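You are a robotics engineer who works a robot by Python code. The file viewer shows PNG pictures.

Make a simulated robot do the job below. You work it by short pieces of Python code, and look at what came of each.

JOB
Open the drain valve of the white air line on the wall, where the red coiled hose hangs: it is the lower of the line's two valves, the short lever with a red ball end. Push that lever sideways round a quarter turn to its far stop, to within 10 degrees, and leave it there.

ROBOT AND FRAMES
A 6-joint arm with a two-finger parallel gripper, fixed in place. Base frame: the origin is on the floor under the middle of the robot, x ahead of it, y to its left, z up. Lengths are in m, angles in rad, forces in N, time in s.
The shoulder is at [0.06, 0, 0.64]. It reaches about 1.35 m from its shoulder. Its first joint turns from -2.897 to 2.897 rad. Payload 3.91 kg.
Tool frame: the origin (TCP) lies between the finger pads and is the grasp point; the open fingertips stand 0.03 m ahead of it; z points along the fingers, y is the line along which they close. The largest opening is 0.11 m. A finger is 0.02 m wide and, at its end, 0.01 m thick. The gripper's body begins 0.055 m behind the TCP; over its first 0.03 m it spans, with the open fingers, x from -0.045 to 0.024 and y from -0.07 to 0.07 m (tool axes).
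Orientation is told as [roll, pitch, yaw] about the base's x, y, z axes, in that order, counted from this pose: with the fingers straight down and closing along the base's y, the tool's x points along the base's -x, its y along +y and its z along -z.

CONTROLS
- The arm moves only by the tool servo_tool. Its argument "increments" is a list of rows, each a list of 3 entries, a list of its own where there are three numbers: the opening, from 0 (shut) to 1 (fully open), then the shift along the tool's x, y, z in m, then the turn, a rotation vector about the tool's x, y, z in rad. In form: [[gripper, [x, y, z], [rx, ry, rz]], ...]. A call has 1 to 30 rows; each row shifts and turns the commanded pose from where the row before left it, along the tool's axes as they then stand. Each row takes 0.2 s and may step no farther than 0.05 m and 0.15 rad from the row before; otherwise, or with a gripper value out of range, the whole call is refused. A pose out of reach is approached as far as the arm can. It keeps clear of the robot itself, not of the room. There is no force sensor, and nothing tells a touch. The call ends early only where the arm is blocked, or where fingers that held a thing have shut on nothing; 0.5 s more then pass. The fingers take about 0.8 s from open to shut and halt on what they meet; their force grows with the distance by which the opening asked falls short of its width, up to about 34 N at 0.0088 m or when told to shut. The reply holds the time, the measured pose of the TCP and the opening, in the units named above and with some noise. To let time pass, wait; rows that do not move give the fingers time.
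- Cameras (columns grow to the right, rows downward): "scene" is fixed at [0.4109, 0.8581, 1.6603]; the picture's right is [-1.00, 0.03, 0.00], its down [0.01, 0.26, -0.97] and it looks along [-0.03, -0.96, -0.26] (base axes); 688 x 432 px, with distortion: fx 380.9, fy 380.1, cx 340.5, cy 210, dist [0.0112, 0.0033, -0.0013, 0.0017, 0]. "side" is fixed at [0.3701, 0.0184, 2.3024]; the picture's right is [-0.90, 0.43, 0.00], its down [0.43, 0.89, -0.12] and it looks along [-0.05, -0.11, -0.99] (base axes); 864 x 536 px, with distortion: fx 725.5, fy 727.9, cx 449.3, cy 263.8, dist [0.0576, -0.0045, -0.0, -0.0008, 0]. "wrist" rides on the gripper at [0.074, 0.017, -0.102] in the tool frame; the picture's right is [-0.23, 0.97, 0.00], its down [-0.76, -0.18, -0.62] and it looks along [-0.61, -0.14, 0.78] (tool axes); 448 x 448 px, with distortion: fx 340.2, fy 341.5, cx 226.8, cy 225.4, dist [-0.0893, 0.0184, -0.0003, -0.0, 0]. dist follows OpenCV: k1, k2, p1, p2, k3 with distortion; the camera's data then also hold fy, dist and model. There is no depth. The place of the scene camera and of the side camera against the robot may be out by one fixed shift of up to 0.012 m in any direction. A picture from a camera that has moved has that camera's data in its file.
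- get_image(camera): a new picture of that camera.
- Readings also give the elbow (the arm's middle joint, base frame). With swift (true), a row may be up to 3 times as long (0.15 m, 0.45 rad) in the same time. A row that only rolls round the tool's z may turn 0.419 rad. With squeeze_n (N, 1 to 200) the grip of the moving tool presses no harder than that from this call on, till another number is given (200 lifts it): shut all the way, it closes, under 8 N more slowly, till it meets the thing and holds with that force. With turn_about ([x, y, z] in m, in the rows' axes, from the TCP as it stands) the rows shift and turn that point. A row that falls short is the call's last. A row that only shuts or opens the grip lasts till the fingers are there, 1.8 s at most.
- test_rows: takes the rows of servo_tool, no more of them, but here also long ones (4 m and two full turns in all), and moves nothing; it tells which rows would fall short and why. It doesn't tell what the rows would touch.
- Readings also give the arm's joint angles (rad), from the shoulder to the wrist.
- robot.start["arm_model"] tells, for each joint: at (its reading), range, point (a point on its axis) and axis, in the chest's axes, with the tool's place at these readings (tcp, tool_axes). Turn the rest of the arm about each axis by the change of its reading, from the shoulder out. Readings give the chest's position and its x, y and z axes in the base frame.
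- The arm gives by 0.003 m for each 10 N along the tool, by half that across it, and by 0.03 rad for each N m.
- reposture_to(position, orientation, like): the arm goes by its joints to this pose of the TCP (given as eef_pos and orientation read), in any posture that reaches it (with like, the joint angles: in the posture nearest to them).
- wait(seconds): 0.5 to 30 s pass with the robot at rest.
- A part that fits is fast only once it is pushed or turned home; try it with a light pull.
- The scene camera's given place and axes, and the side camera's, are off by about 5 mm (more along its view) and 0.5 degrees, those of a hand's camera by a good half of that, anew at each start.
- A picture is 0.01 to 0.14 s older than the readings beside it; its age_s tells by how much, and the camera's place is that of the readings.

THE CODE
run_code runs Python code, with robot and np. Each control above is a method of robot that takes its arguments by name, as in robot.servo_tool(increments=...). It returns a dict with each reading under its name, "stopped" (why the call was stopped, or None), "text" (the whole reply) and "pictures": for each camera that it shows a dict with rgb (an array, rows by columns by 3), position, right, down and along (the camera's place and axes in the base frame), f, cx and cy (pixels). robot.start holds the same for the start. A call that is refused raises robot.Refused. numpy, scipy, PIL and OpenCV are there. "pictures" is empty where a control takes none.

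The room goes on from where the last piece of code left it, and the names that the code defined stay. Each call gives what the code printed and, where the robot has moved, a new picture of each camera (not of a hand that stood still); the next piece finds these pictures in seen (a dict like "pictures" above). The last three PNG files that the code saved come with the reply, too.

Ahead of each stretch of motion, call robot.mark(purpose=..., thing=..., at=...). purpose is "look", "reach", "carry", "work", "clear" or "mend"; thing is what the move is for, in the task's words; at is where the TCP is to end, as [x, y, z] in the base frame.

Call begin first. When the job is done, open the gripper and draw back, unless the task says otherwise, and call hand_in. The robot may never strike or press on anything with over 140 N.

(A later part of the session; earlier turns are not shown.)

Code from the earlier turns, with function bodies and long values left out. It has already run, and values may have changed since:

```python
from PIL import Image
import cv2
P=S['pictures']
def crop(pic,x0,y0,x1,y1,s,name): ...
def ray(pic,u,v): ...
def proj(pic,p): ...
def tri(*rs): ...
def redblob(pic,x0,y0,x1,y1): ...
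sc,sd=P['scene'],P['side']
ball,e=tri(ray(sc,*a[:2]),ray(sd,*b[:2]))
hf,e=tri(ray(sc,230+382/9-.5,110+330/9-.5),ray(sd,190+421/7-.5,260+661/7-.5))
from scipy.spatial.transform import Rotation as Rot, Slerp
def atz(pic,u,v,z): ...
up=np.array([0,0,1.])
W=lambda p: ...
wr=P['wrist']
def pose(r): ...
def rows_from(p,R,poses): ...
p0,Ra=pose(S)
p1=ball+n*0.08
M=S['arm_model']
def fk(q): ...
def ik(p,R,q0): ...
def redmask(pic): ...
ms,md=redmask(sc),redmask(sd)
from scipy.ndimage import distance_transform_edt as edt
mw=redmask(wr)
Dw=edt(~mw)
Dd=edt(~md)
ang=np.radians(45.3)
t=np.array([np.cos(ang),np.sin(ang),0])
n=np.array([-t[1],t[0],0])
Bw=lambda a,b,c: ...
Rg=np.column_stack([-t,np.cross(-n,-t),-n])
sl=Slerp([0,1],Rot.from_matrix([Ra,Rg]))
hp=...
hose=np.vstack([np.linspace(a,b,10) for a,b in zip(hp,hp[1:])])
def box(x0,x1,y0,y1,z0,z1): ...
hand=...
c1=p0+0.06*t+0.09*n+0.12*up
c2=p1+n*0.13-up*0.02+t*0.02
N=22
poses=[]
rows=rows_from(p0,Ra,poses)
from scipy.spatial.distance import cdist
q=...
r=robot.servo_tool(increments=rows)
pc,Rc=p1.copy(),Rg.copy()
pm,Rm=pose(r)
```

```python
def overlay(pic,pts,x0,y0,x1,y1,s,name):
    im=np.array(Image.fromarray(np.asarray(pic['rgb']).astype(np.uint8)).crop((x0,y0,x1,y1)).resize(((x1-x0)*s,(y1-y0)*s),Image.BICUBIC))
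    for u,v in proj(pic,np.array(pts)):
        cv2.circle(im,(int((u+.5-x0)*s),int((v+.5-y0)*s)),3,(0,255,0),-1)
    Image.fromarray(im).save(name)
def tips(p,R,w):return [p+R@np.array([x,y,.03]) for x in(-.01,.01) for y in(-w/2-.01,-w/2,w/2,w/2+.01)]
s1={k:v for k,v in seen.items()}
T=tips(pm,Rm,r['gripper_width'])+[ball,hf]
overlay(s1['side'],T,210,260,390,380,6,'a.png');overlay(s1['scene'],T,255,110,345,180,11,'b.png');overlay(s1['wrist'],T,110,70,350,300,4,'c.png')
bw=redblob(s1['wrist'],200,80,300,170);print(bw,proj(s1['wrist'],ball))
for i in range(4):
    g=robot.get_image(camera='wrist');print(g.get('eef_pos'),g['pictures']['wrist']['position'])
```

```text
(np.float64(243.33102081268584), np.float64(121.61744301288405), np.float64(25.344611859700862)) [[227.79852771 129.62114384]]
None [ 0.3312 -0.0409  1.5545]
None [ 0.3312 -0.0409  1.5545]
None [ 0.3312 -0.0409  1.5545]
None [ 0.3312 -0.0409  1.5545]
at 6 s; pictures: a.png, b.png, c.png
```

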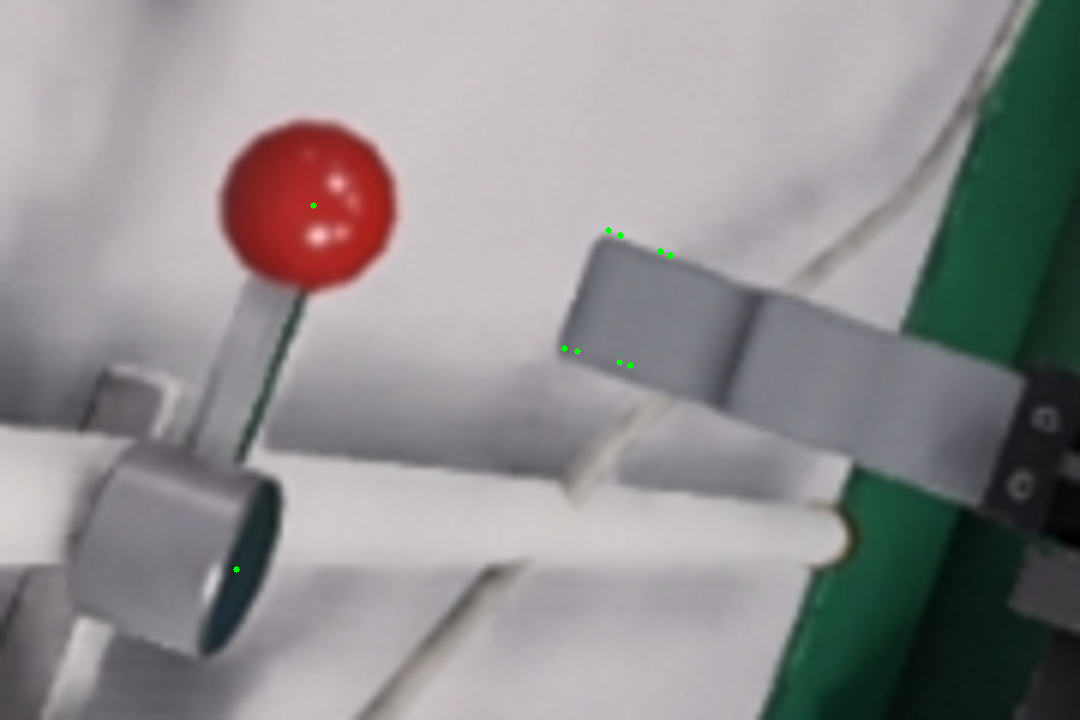

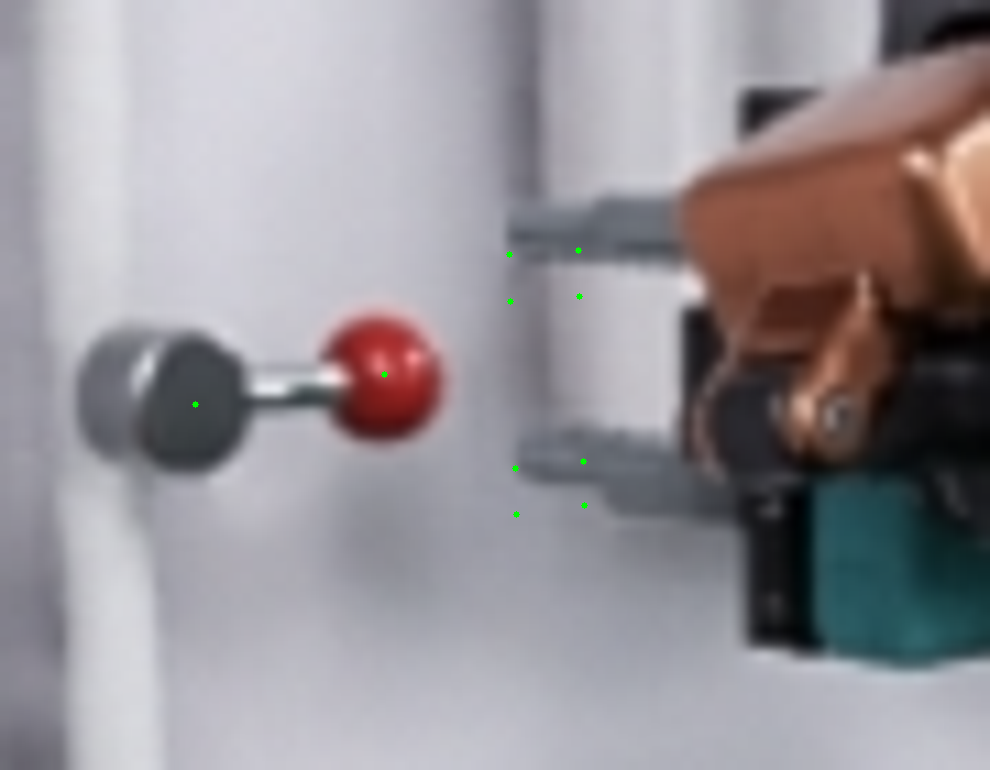

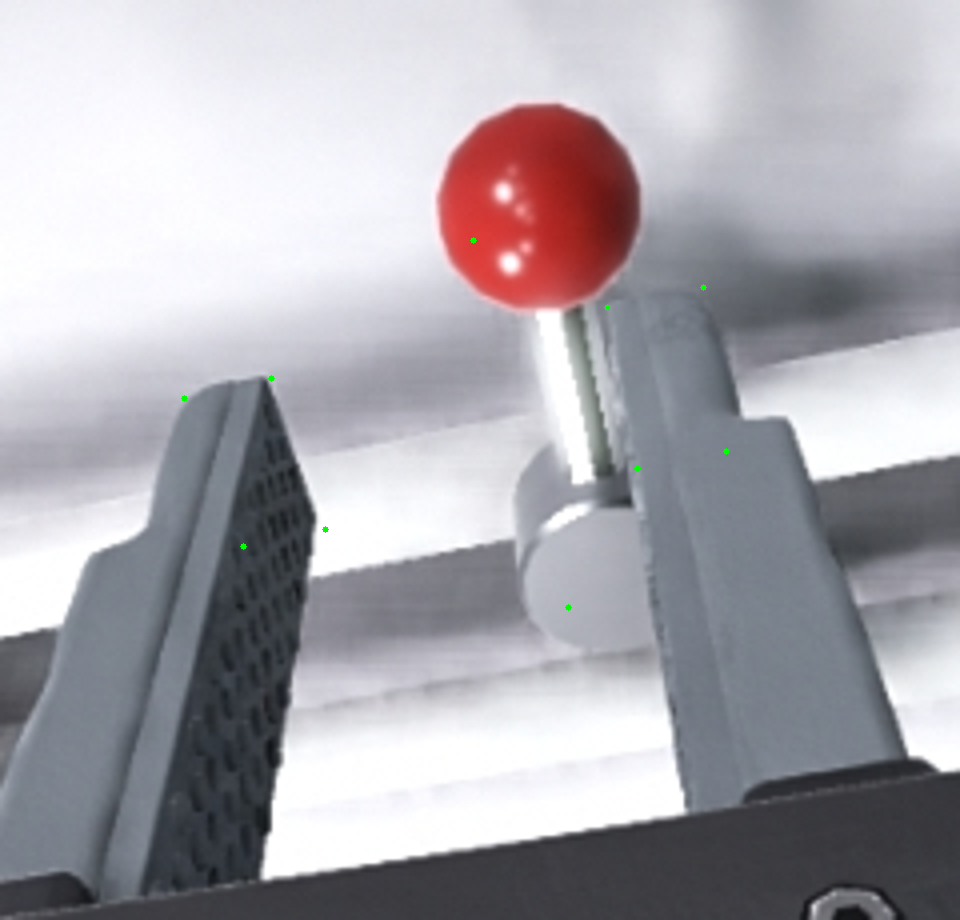

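```python
off={'scene':np.array([0,-3.8]),'side':np.array([-.8,.5]),'wrist':np.array([-1.5,-1.3])}
def cray(pics,k,u,v):return ray(pics[k],u-off[k][0],v-off[k][1])
bs=(255+381/11-.5,110+378/11-.5);bd=(210+308.5/6-.5,260+206/6-.5);bwp=(110+539/4-.5,70+206/4-.5)
ball2,e=tri(cray(s1,'scene',*bs),cray(s1,'side',*bd),cray(s1,'wrist',*bwp));print('ball',W(ball2),e)
print(W(tri(cray(s1,'side',*bd),cray(s1,'wrist',*bwp))[0]),W(tri(cray(s1,'side',*bd),cray(s1,'scene',*bs))[0]))
hf2,e=tri(cray(s1,'scene',255+193/11-.5,110+403/11-.5),cray(s1,'side',210+241/6-.5,260+567/6-.5),cray(s1,'wrist',110+612/4-.5,70+577/4-.5));print('hub',W(hf2),e)
hf3,e=tri(cray(s1,'scene',255+193/11-.5,110+403/11-.5),cray(s1,'side',210+241/6-.5,260+567/6-.5));print('hub',W(hf3),e)
w=s1['wrist'];print('r',25.3/341*((ball2-w['position'])@w['along'])/1.0,14.4/726*((ball2-sd['position'])@sd['along']))
for nm,u,v in [('hub back',210+100/6,260+525/6),('hub back c1',210+143/6,260+441/6),('hub back c2',210+78/6,260+612/6),('face c1',210+272/6,260+478/6),('face c2',210+205/6,260+655/6),('rod at hub',210+220/6,260+455/6),('rod at ball',210+276/6,260+285/6)]:
    o,d=cray(s1,'side',u-.5,v-.5);print(nm,W(o+d*(ball2[2]-o[2])/d[2]))
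print('tcp',W(pm))
crop(s1['wrist'],215,135,305,250,9,'a.png')
```

```text
ball [ 0.2779 -0.4511  1.5601] [0.0002, 0.0003, 0.0001]
[ 0.278  -0.4513  1.5601] [ 0.2779 -0.451   1.5601]
hub [ 0.3382 -0.4409  1.56  ] [0.0005, 0.0008, 0.0008]
hub [ 0.3387 -0.4404  1.5599] [0.0003, 0.0003]
r 0.014253106733175062 0.01476252084053494
hub back [ 0.3395 -0.4649  1.5601]
hub back c1 [ 0.3242 -0.4632  1.5601]
hub back c2 [ 0.3542 -0.4631  1.5601]
face c1 [ 0.323  -0.4406  1.5601]
face c2 [ 0.354  -0.4405  1.5601]
rod at hub [ 0.3222 -0.4502  1.5601]
rod at ball [ 0.2924 -0.4516  1.5601]
tcp [ 0.2767 -0.3639  1.5723]
at 6 s; pictures: a.png
```

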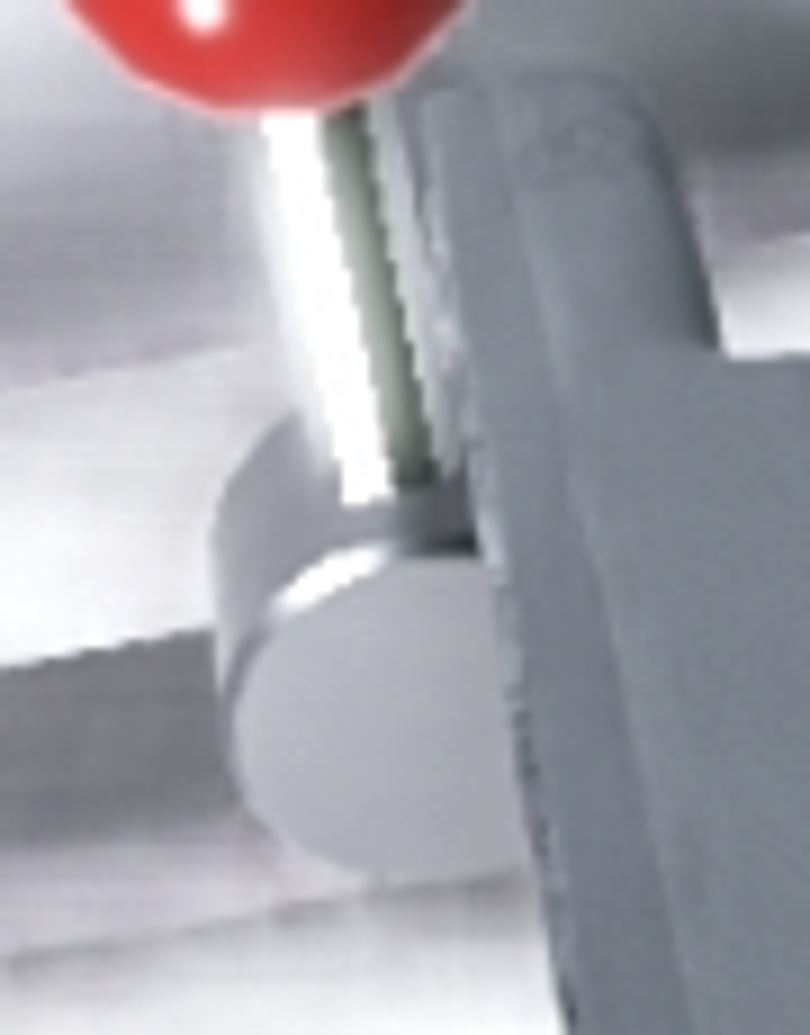

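```python
ball=ball2;hub=Bw(0.3382,ball@n,1.560)
p2=ball+n*0.0245+up*0.002
D=p2-pm;Dn=n*(D@n);Dl=D-Dn
poses=[(0.33,pm+Dn*a+Dl*b,Rm) for a,b in[(.15,.35),(.38,.8),(.62,1),(.82,1),(.94,1),(1,1)]]
robot.mark(purpose="reach",thing="drain valve lever with the red ball end",at=p2.tolist())
r=robot.servo_tool(increments=rows_from(pm,Rm,poses),squeeze_n=12);print(r['text'],r['stopped'])
pc,Rc=p2.copy(),Rg.copy()
pm,Rm=pose(r);print(W(pm),W(pc),Rot.from_matrix(Rm.T@Rc).as_rotvec())
```

```text
t: 7.3
eef_pos: [0.5001, -0.1038, 1.5631]
orientation: [-1.568, 0.0, 0.79]
gripper_width: 0.0363
joint angles: [-0.136, -0.302, 0.0, 1.279, -1.164, 1.045, -0.705]
elbow: [-0.0718, -0.0178, 1.2186]
joints allow a turn about the tool's z of: [3.665, -2.269]
chest position: [0.0604, -0.0001, 0.6389]
chest axes: [[1.0, 0.0, -0.0013], [0.0, 1.0, 0.0001], [0.0013, -0.0001, 1.0]] None
[ 0.278  -0.4285  1.5631] [ 0.2779 -0.4266  1.5621] [ 2.79632670e-03 -6.34150740e-04 -8.86646931e-07]
at 7 s; pictures: scene, wrist, side
```

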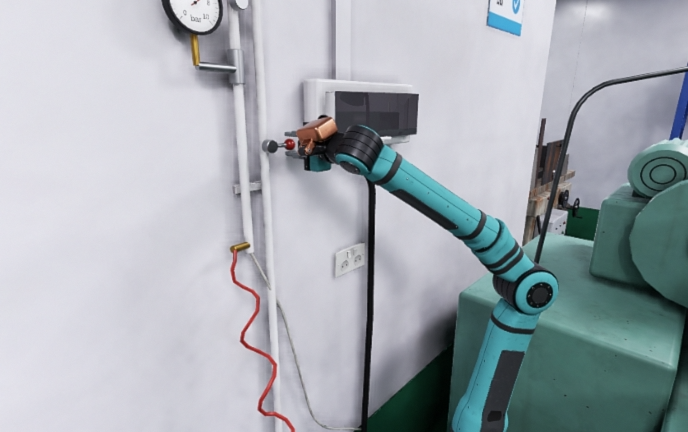

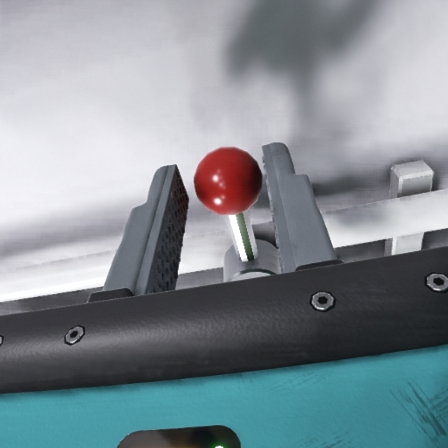

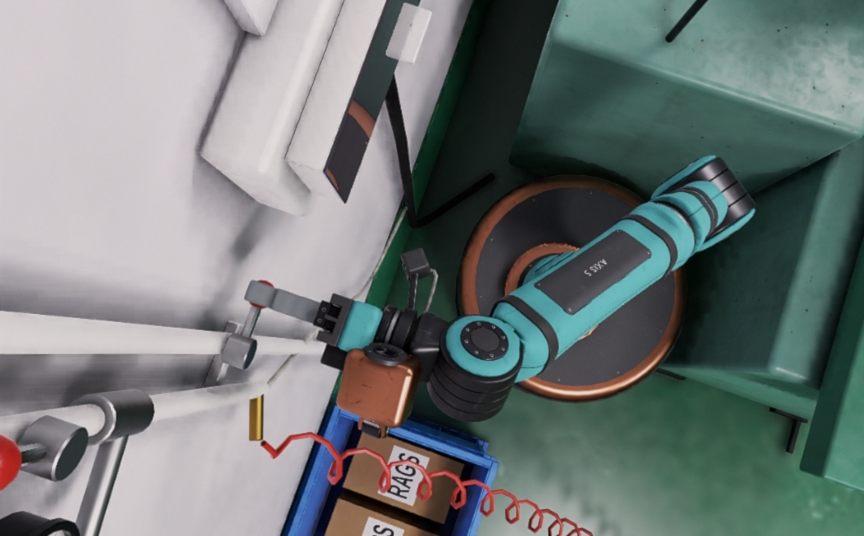

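```python
s2=dict(seen)
def ball_in_tool(pic,p,R,rad=0.014):
    im=np.asarray(pic['rgb']).astype(np.float32);f=im[...,0]-np.maximum(im[...,1],im[...,2])
    f=cv2.resize(f,None,fx=4,fy=4,interpolation=cv2.INTER_CUBIC);f[1280:]=0
    cs,_=cv2.findContours((f>40).astype(np.uint8),cv2.RETR_EXTERNAL,cv2.CHAIN_APPROX_NONE)
    c=(max(cs,key=cv2.contourArea)[::6,0]+.5)/4-.5
    ds=np.array([ray(pic,u-off['wrist'][0],v-off['wrist'][1])[1] for u,v in c])
    a=np.linalg.lstsq(ds,np.ones(len(ds)),rcond=None)[0];ca=1/np.linalg.norm(a);a*=ca
    o=np.array(pic['position']);q=o+a*((ball@n-o@n)/(a@n))
    return q,np.round(R.T@(q-p),4),round(float(np.linalg.norm(q-o)*np.sqrt(1-ca*ca)),4),c.mean(0).round(1)
q,*x=ball_in_tool(s2['wrist'],pm,Rm);print(W(q),x)
# pipe centre: side view plane crossed with scene view rays
o,d1=cray(P,'side',100,335);_,d2=cray(P,'side',300,346.5);N_=np.cross(d1,d2)
for u,v in[(230+293/9-.5,110+150/9),(230+318/9-.5,110+500/9),(230+338/9-.5,110+880/9)]:
    o2,d=cray(P,'scene',u,v);print('pipe',W(o2+d*((o-o2)@N_)/(d@N_)))
T=tips(pm,Rm,r['gripper_width'])
overlay(s2['side'],T,170,260,350,380,6,'a.png');crop(s2['scene'],245,110,335,180,11,'b.png');overlay(s2['wrist'],T+[ball],110,90,350,300,4,'c.png')
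```

```text
[ 0.2768 -0.4511  1.5637] [array([ 0.0012, -0.0006,  0.0226]), 0.0135, array([225.4, 180.6])]
pipe [ 0.3382 -0.4782  1.6043]
pipe [ 0.3377 -0.4759  1.5088]
pipe [ 0.3379 -0.4757  1.3989]
at 7 s; pictures: a.png, b.png, c.png
```

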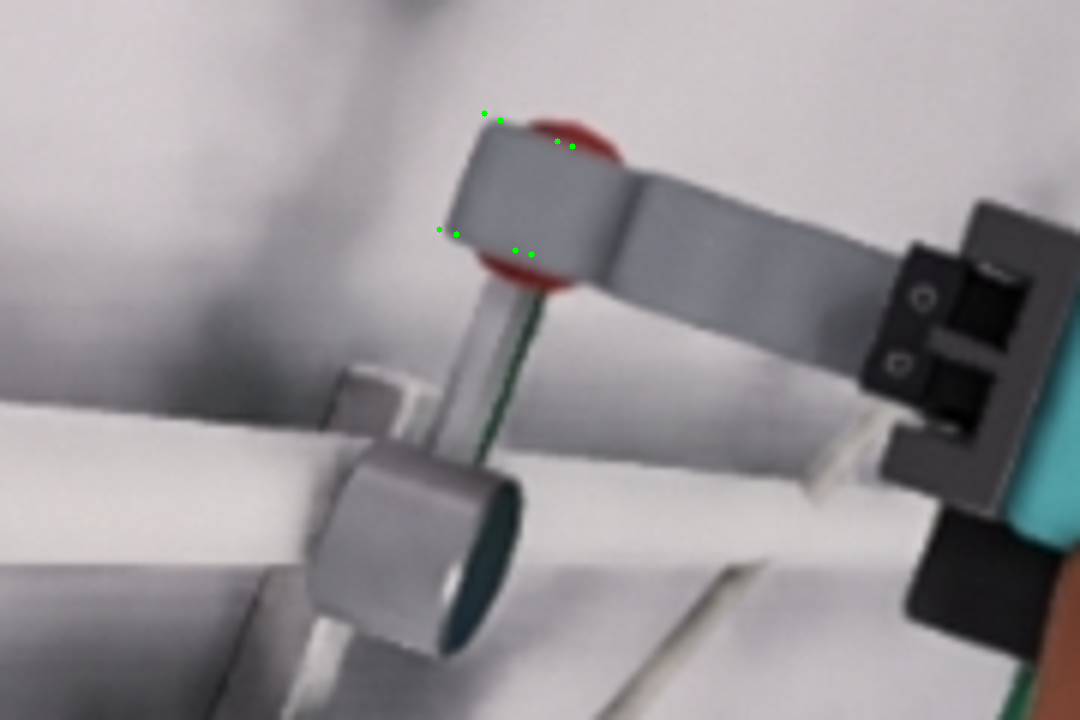

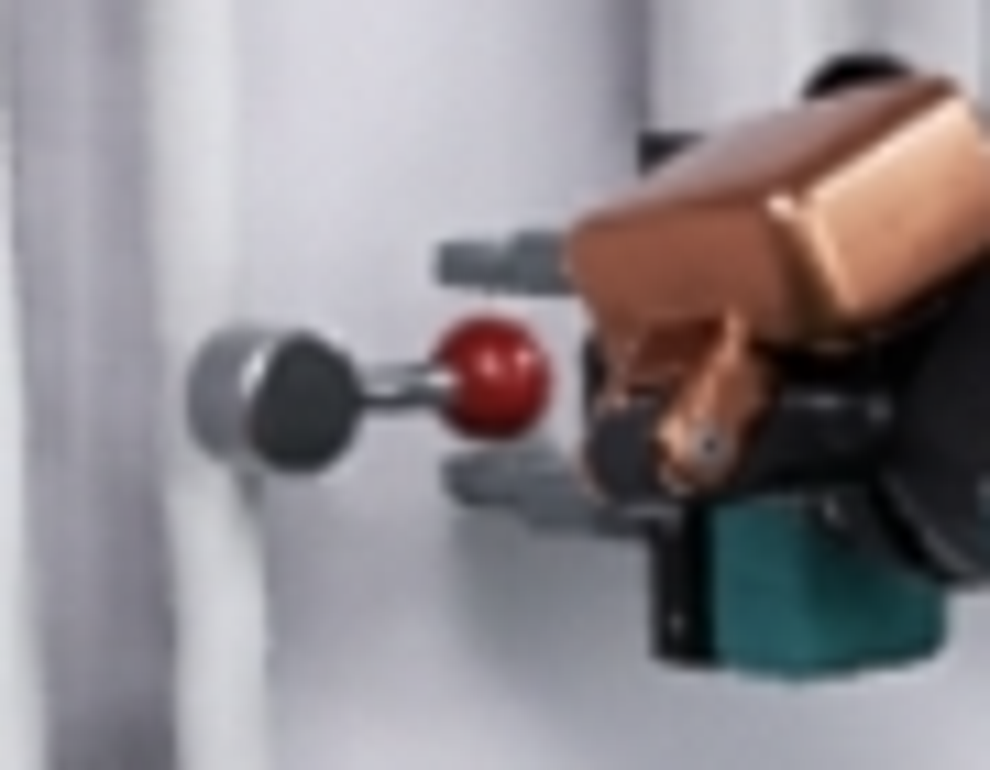

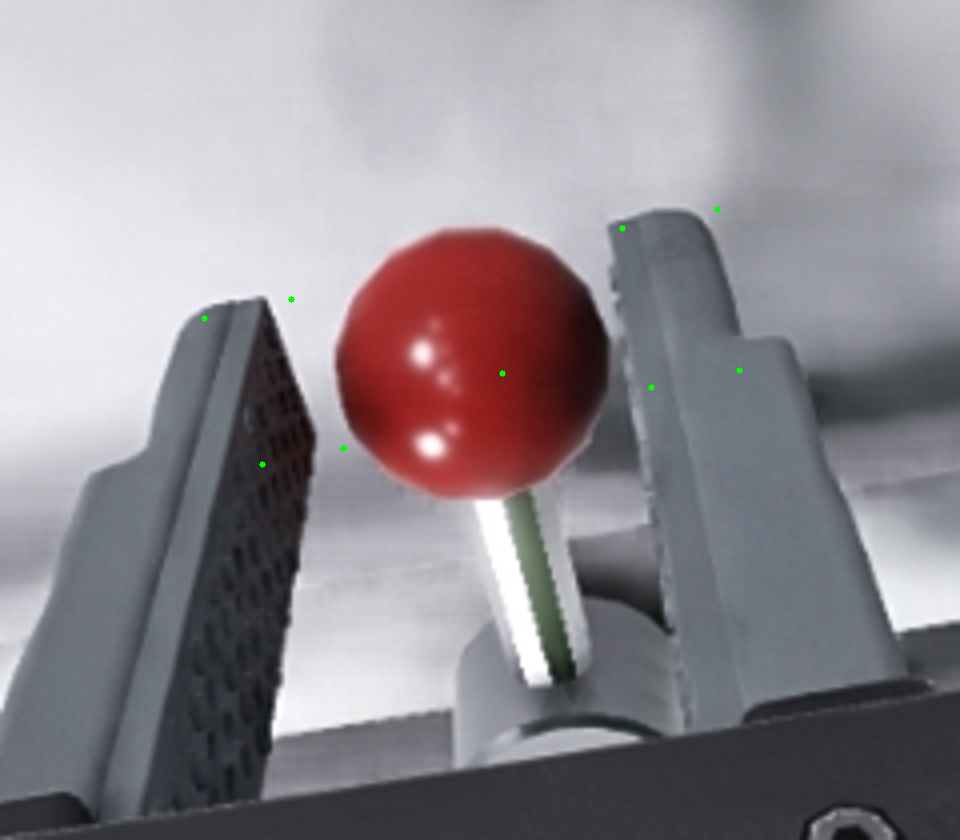

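```python
# wrist camera expressed in the tool frame (free of reading noise)
pm1=np.array([0.4533,-0.0593,1.5723]);w1=s1['wrist']
WT={k:w1[k] for k in('f','fy','cx','cy','dist')};WT['position']=Rm.T@(w1['position']-pm1)
for k in('right','down','along'):WT[k]=Rm.T@w1[k]
def bt(pic,z=0.024):
    im=np.asarray(pic['rgb']).astype(np.float32);f=(im[...,0]-np.maximum(im[...,1],im[...,2]))/(im[...,0]+20)
    f=cv2.resize(f,None,fx=4,fy=4,interpolation=cv2.INTER_CUBIC);f[1200:]=0
    cs,_=cv2.findContours((f>.22).astype(np.uint8),cv2.RETR_EXTERNAL,cv2.CHAIN_APPROX_NONE)
    c=(max(cs,key=cv2.contourArea)[::6,0]+.5)/4-.5
    ds=np.array([ray(WT,u-off['wrist'][0],v-off['wrist'][1])[1] for u,v in c])
    a=np.linalg.lstsq(ds,np.ones(len(ds)),rcond=None)[0];ca=1/np.linalg.norm(a);a*=ca
    o=WT['position'];q=o+a*((z-o[2])/a[2]);return np.round(q,4),round(float(np.linalg.norm(q-o)*np.sqrt(1-ca*ca)),4)
def cen(pic,x0,y0,x1,y1):
    im=np.asarray(pic['rgb']).astype(float)[y0:y1,x0:x1];f=np.clip((im[...,0]-np.maximum(im[...,1],im[...,2])-25)/50,0,1)*(np.abs(im[...,1]-im[...,2])<15)
    ys,xs=np.mgrid[y0:y1,x0:x1];return np.round([(f*xs).sum()/f.sum(),(f*ys).sum()/f.sum(),f.sum()],2)
print('before',bt(s2['wrist']),cen(s2['scene'],280,130,297,158))
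def arc(degs,about=(-0.060,0.001,0)):
    return robot.servo_tool(increments=[[0.33,[0,0,0],[0,0,-float(np.radians(d))]] for d in degs],turn_about=list(about))
def at_angle(a):return (hub+Rot.from_rotvec(n*np.radians(a)).apply(p2-hub)).tolist()
robot.mark(purpose="work",thing="drain valve lever with the red ball end",at=at_angle(6.5))
r=arc([2.5,2,1.2,.8]);print(r['text'],r['stopped']);print(W(pose(r)[0]))
s3={k:robot.get_image(camera=k)['pictures'][k] for k in('wrist','scene','side')}
print('after',bt(s3['wrist']),cen(s3['scene'],280,130,297,158))
crop(s3['scene'],245,110,335,180,11,'b.png');crop(s3['wrist'],110,90,350,300,4,'c.png')
```

```text
before (array([-0.0002,  0.0018,  0.024 ]), 0.0139) [289.75 143.33  63.  ]
t: 8.9
eef_pos: [0.5028, -0.1035, 1.5657]
orientation: [-1.56, 0.108, 0.79]
gripper_width: 0.0393
joint angles: [-0.14, -0.297, 0.0, 1.265, -1.157, 1.056, -0.824]
elbow: [-0.0667, -0.0184, 1.2213]
joints allow a turn about the tool's z of: [3.84, -2.094]
chest position: [0.0613, 0.0011, 0.6388]
chest axes: [[1.0, 0.0, -0.0025], [0.0, 1.0, 0.0002], [0.0025, -0.0002, 1.0]] None
[ 0.2801 -0.4302  1.5657]
after (array([0.0009, 0.0046, 0.024 ]), 0.014) [290.18 143.04  62.78]
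at 9 s; pictures: scene, wrist, side, b.png, c.png
```

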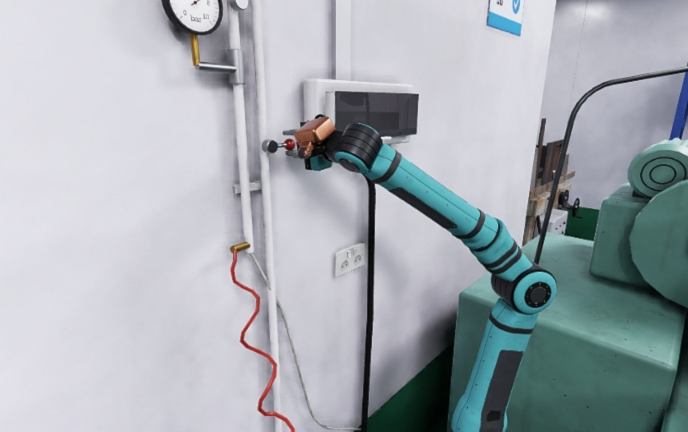

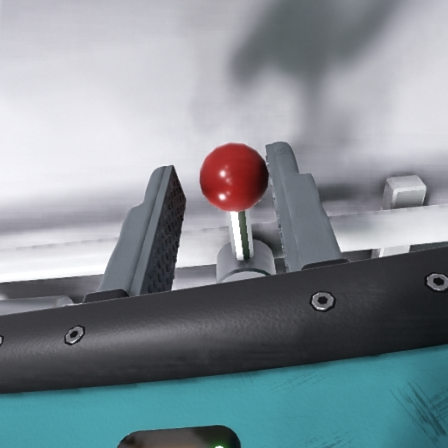

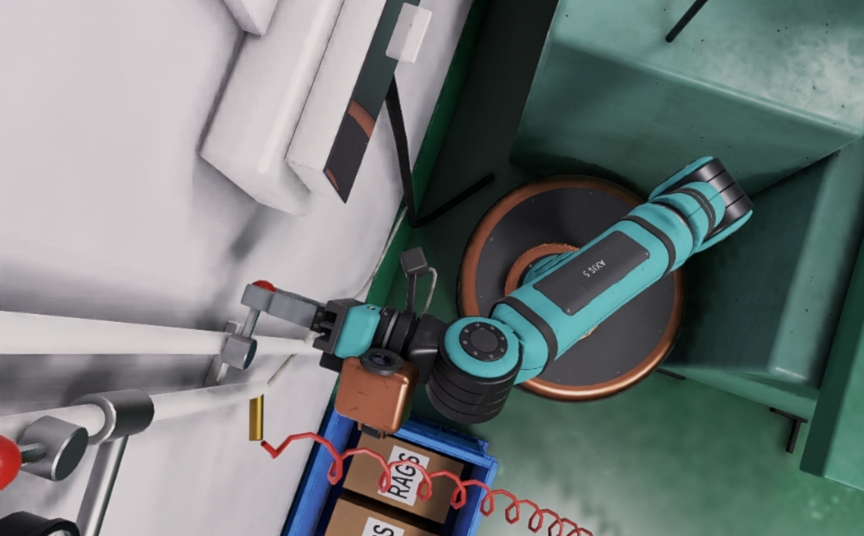

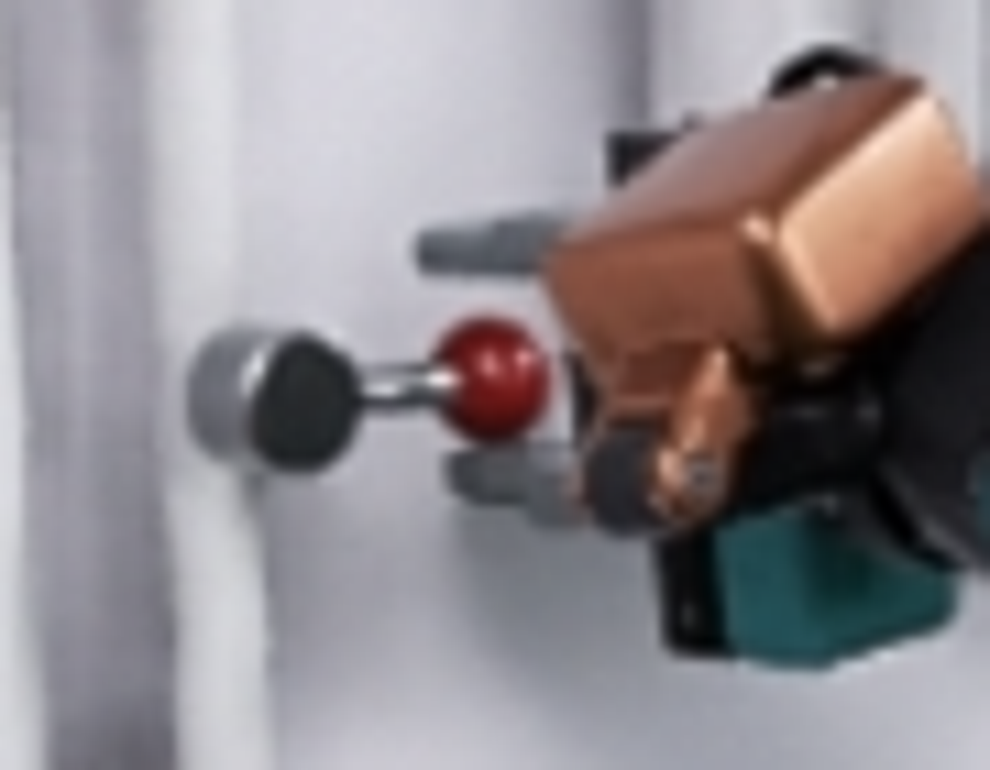

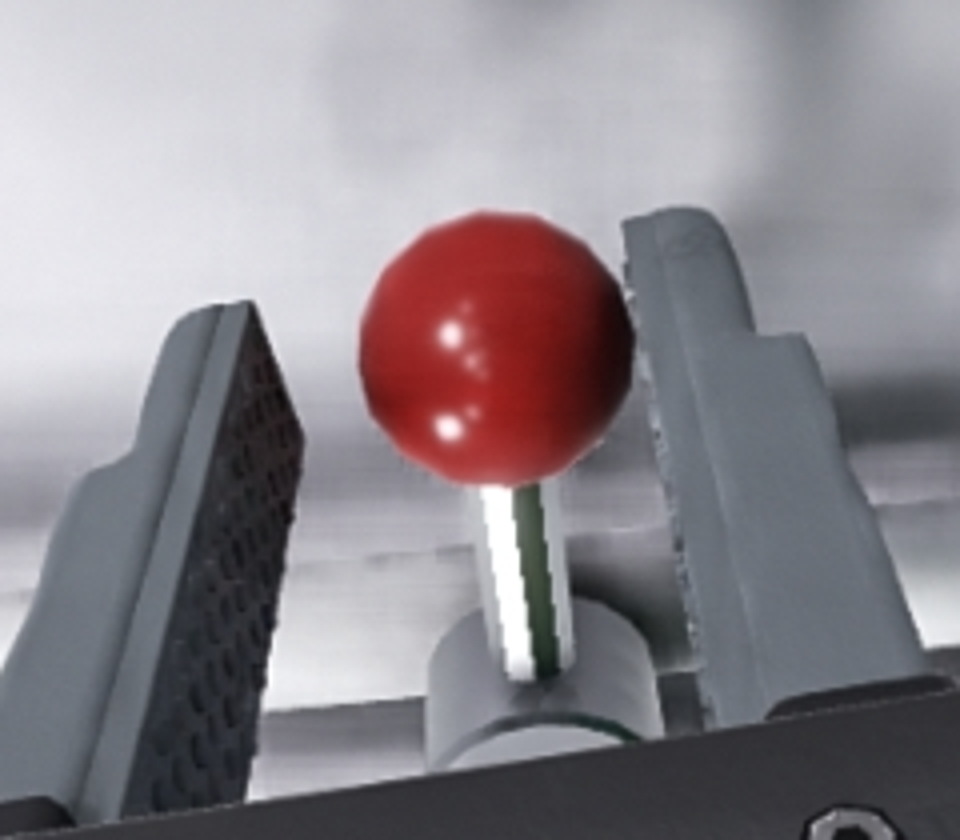

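```python
robot.mark(purpose="work",thing="drain valve lever with the red ball end",at=at_angle(-8.5))
r=arc([-4,-5,-3,-2,-1]);print(r['text'],r['stopped']);print(W(pose(r)[0]))
s4={k:robot.get_image(camera=k)['pictures'][k] for k in('wrist','scene','side')}
print('after',bt(s4['wrist']),cen(s4['scene'],280,130,297,158))
crop(s4['scene'],245,110,335,180,11,'b.png');crop(s4['wrist'],110,90,350,300,4,'c.png')
```

```text
t: 10.4
eef_pos: [0.4994, -0.1039, 1.5542]
orientation: [-1.578, -0.148, 0.786]
gripper_width: 0.0371
joint angles: [-0.14, -0.312, 0.0, 1.311, -1.19, 1.035, -0.525]
elbow: [-0.0778, -0.0195, 1.2177]
joints allow a turn about the tool's z of: [3.491, -2.443]
chest position: [0.0615, -0.0003, 0.6402]
chest axes: [[1.0, 0.0, -0.0012], [0.0, 1.0, 0.0], [0.0012, 0.0, 1.0]] None
[ 0.2774 -0.4281  1.5542]
after (array([ 0.    , -0.0038,  0.024 ]), 0.014) [289.61 144.41  56.24]
at 10 s; pictures: scene, wrist, side, b.png, c.png
```

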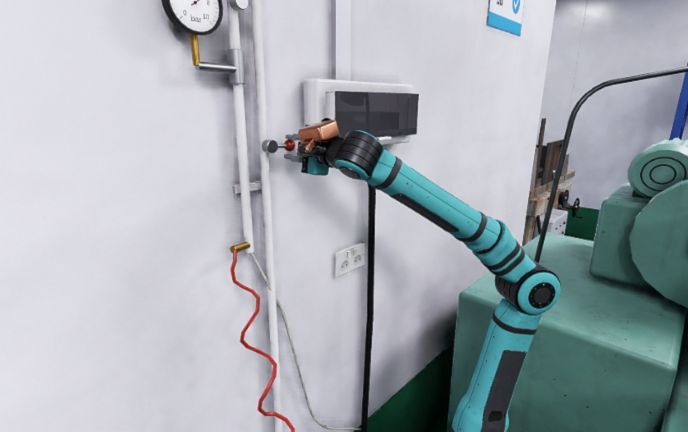

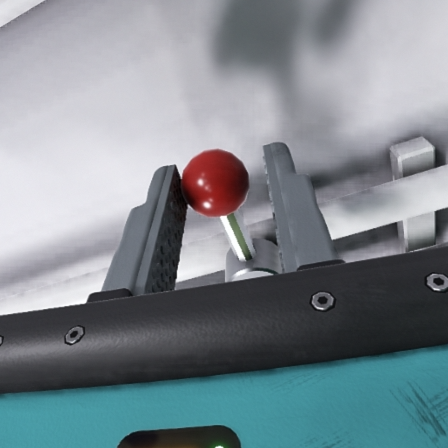

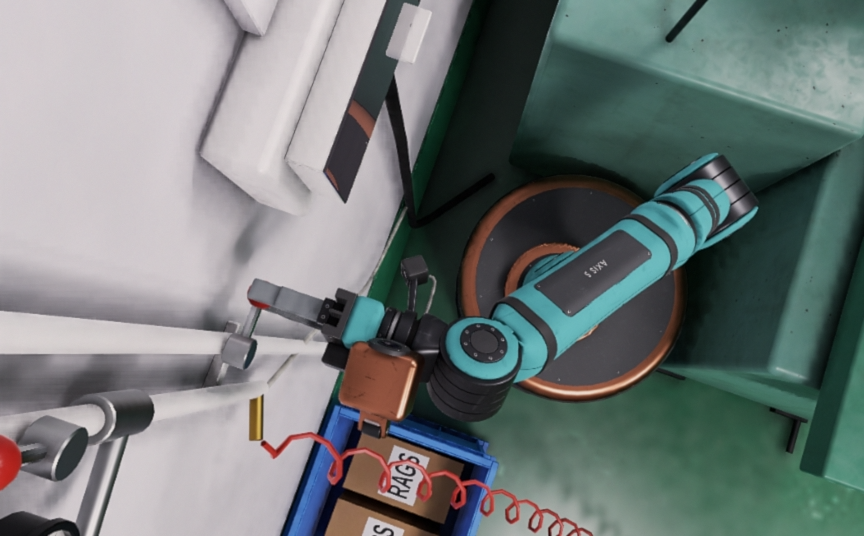

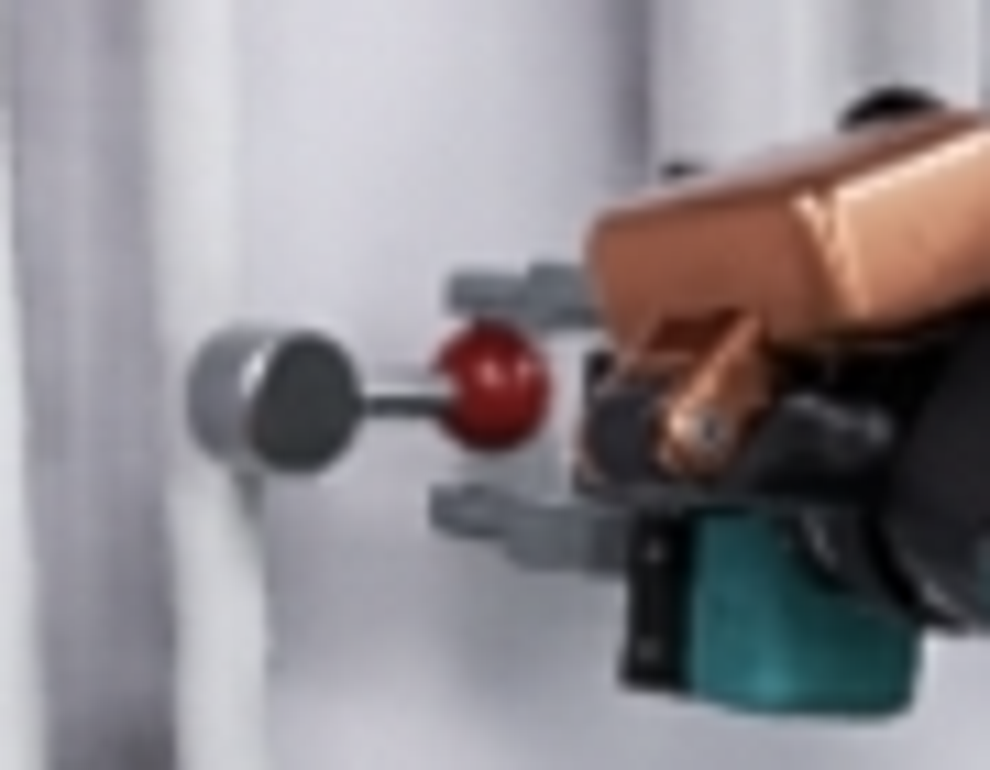

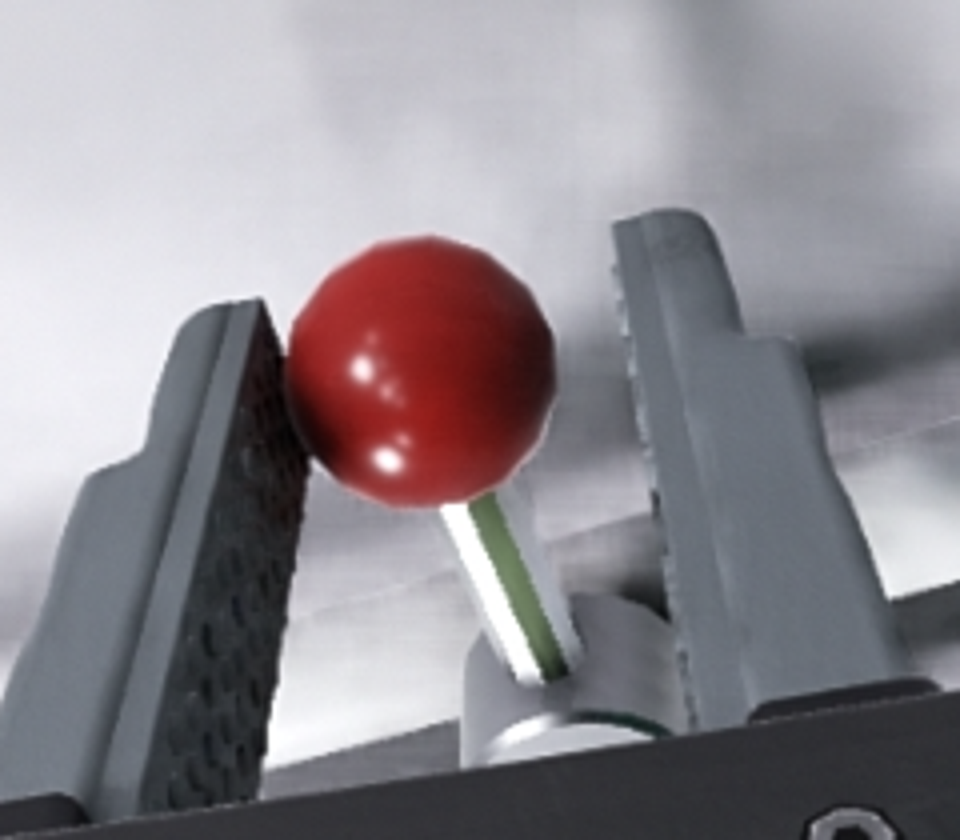

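```python
degs=[2,4,6]+[7]*9+[5,3.5,2,1.2,.8];print(sum(degs))
rows=[[0.33,[0,0,0],[0,0,float(np.radians(d))]] for d in degs]
try:tr=robot.test_rows(increments=rows,turn_about=[-0.060,0.0015,0])['text']
except Exception as e:tr=str(e)
print(tr)
if 'every row is in reach' in tr:
    robot.mark(purpose="work",thing="drain valve lever with the red ball end",at=at_angle(-96))
    r=robot.servo_tool(increments=rows,turn_about=[-0.060,0.0015,0]);print(r['text'],r['stopped']);print(W(pose(r)[0]))
    s5={k:robot.get_image(camera=k)['pictures'][k] for k in('wrist','scene','side')}
    b,_=bt(s5['wrist']);pm,Rn=pose(r);q=pm+Rn@b;print(b,W(q),'lever deg',np.degrees(np.arctan2(hub[2]-q[2],(hub-q)@t)))
    crop(s5['scene'],235,120,325,200,11,'b.png');crop(s5['wrist'],110,90,350,300,4,'c.png');crop(s5['side'],190,290,370,410,6,'a.png')
```

```text
87.5
every row is in reach
t: 14.1
eef_pos: [0.5446, -0.0595, 1.501]
orientation: [1.59, -1.469, -2.377]
gripper_width: 0.0375
joint angles: [-0.248, -0.288, 0.0, 1.408, -1.319, 1.091, 1.162]
elbow: [-0.0586, -0.0317, 1.2234]
joints allow a turn about the tool's z of: [1.745, -4.189]
chest position: [0.0614, -0.0006, 0.6402]
chest axes: [[1.0, 0.0, -0.0009], [0.0, 1.0, 0.0004], [0.0009, -0.0004, 1.0]] None
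[ 0.3408 -0.429   1.501 ]
[ 0.0006 -0.0033  0.024 ] [ 0.3374 -0.4529  1.5001] lever deg 89.22296718542975
at 14 s; pictures: scene, wrist, side, b.png, c.png, a.png
```

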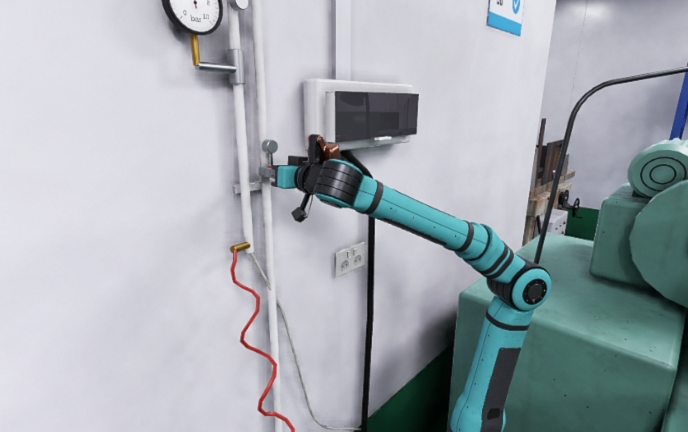

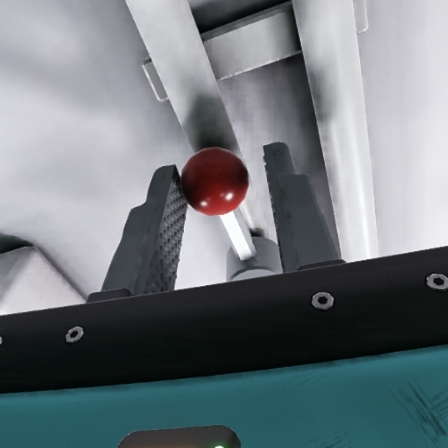

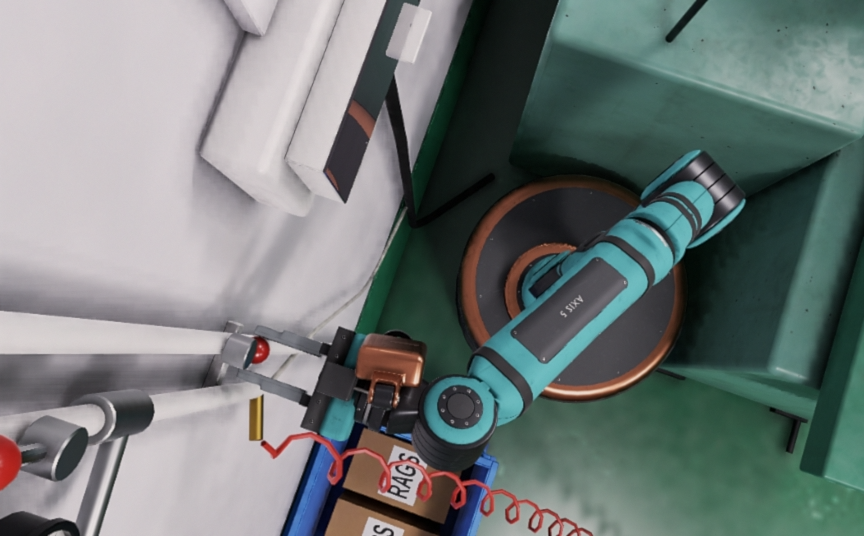

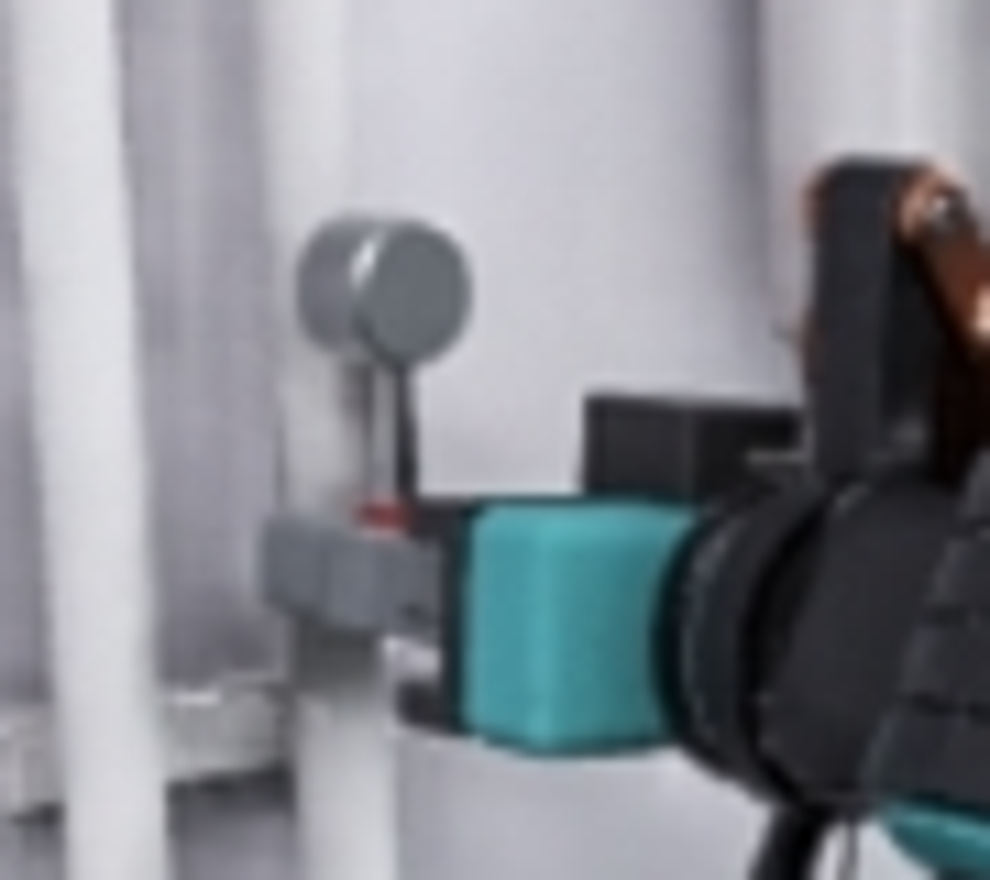

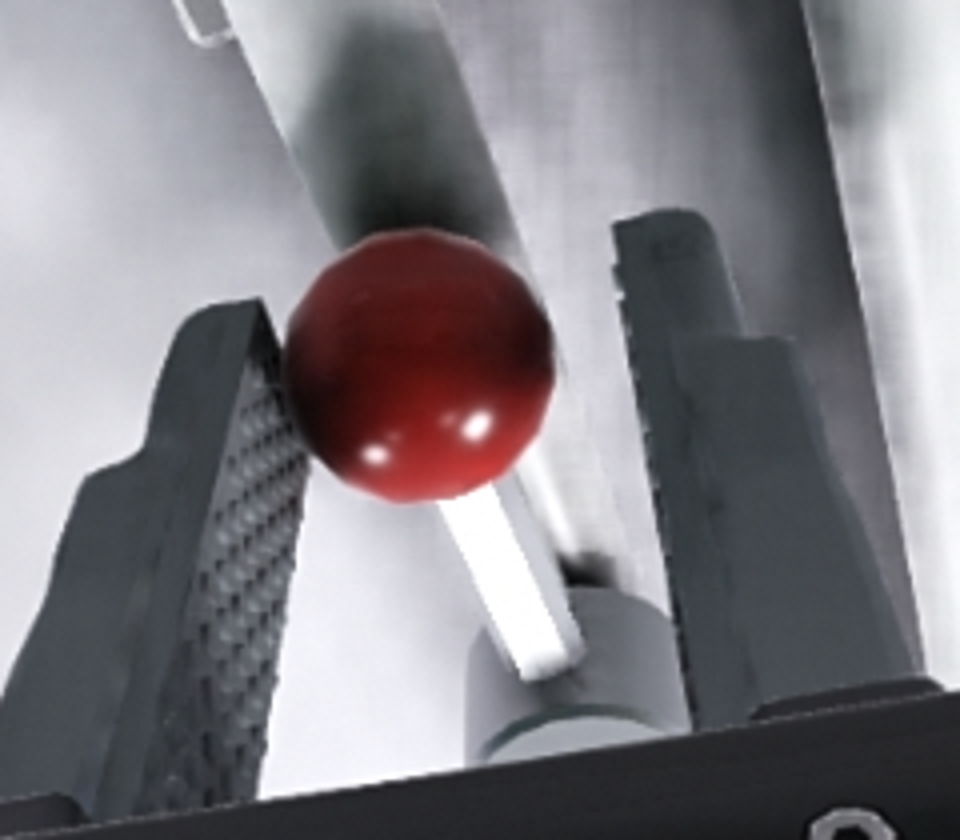

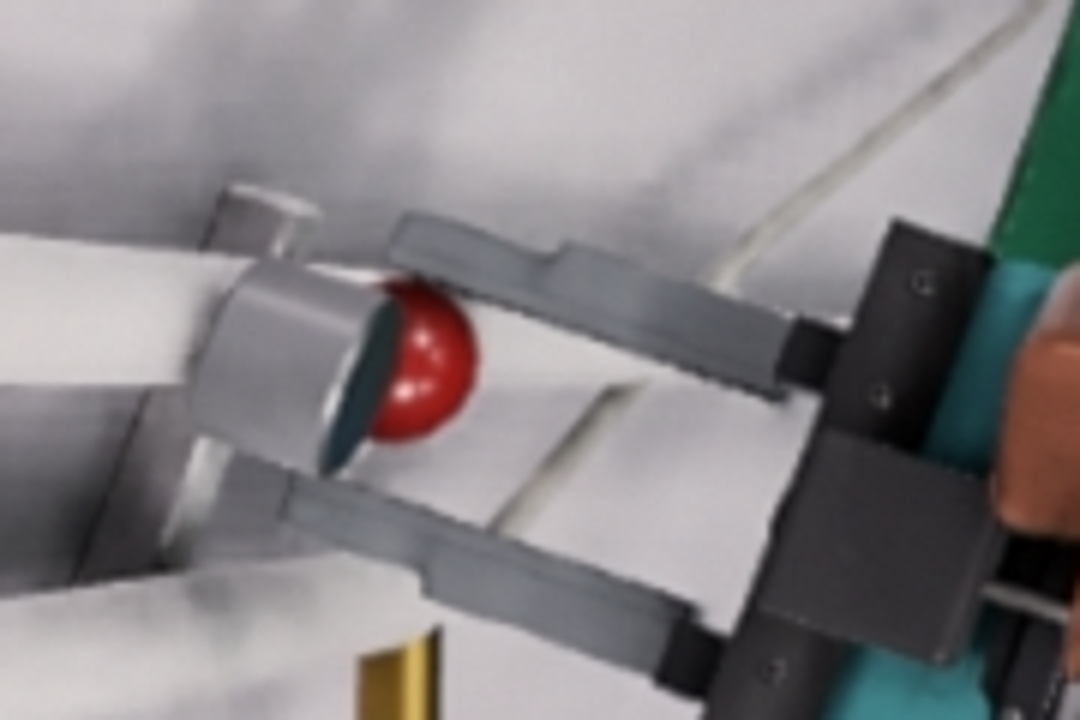

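```python
robot.mark(purpose="work",thing="drain valve lever with the red ball end",at=at_angle(-98.5))
r=arc([-1.5,-1.0],about=(-0.060,0.0015,0));print(r['text'],r['stopped'])
s6={k:robot.get_image(camera=k)['pictures'][k] for k in('wrist','scene','side')}
b,_=bt(s6['wrist']);pm,Rn=pose(r);q=pm+Rn@b;print(b,W(q),'lever deg',np.degrees(np.arctan2(hub[2]-q[2],(hub-q)@t)))
print(cen(s5['side'],240,330,280,372),cen(s6['side'],240,330,280,372))
crop(s6['side'],190,290,370,410,6,'a.png')
```

```text
t: 14.9
eef_pos: [0.5449, -0.0587, 1.501]
orientation: [1.58, -1.428, -2.366]
gripper_width: 0.0379
joint angles: [-0.251, -0.284, 0.0, 1.405, -1.321, 1.094, 1.203]
elbow: [-0.058, -0.0327, 1.2208]
joints allow a turn about the tool's z of: [1.745, -4.189]
chest position: [0.0613, -0.0007, 0.6402]
chest axes: [[1.0, -0.0001, -0.0007], [0.0001, 1.0, 0.0006], [0.0007, -0.0006, 1.0]] None
[ 0.0009 -0.0035  0.024 ] [ 0.3381 -0.4526  1.4996] lever deg 89.8834604602976
[260.97 351.47 271.54] [260.72 352.41 269.9 ]
at 15 s; pictures: scene, wrist, side, a.png
```

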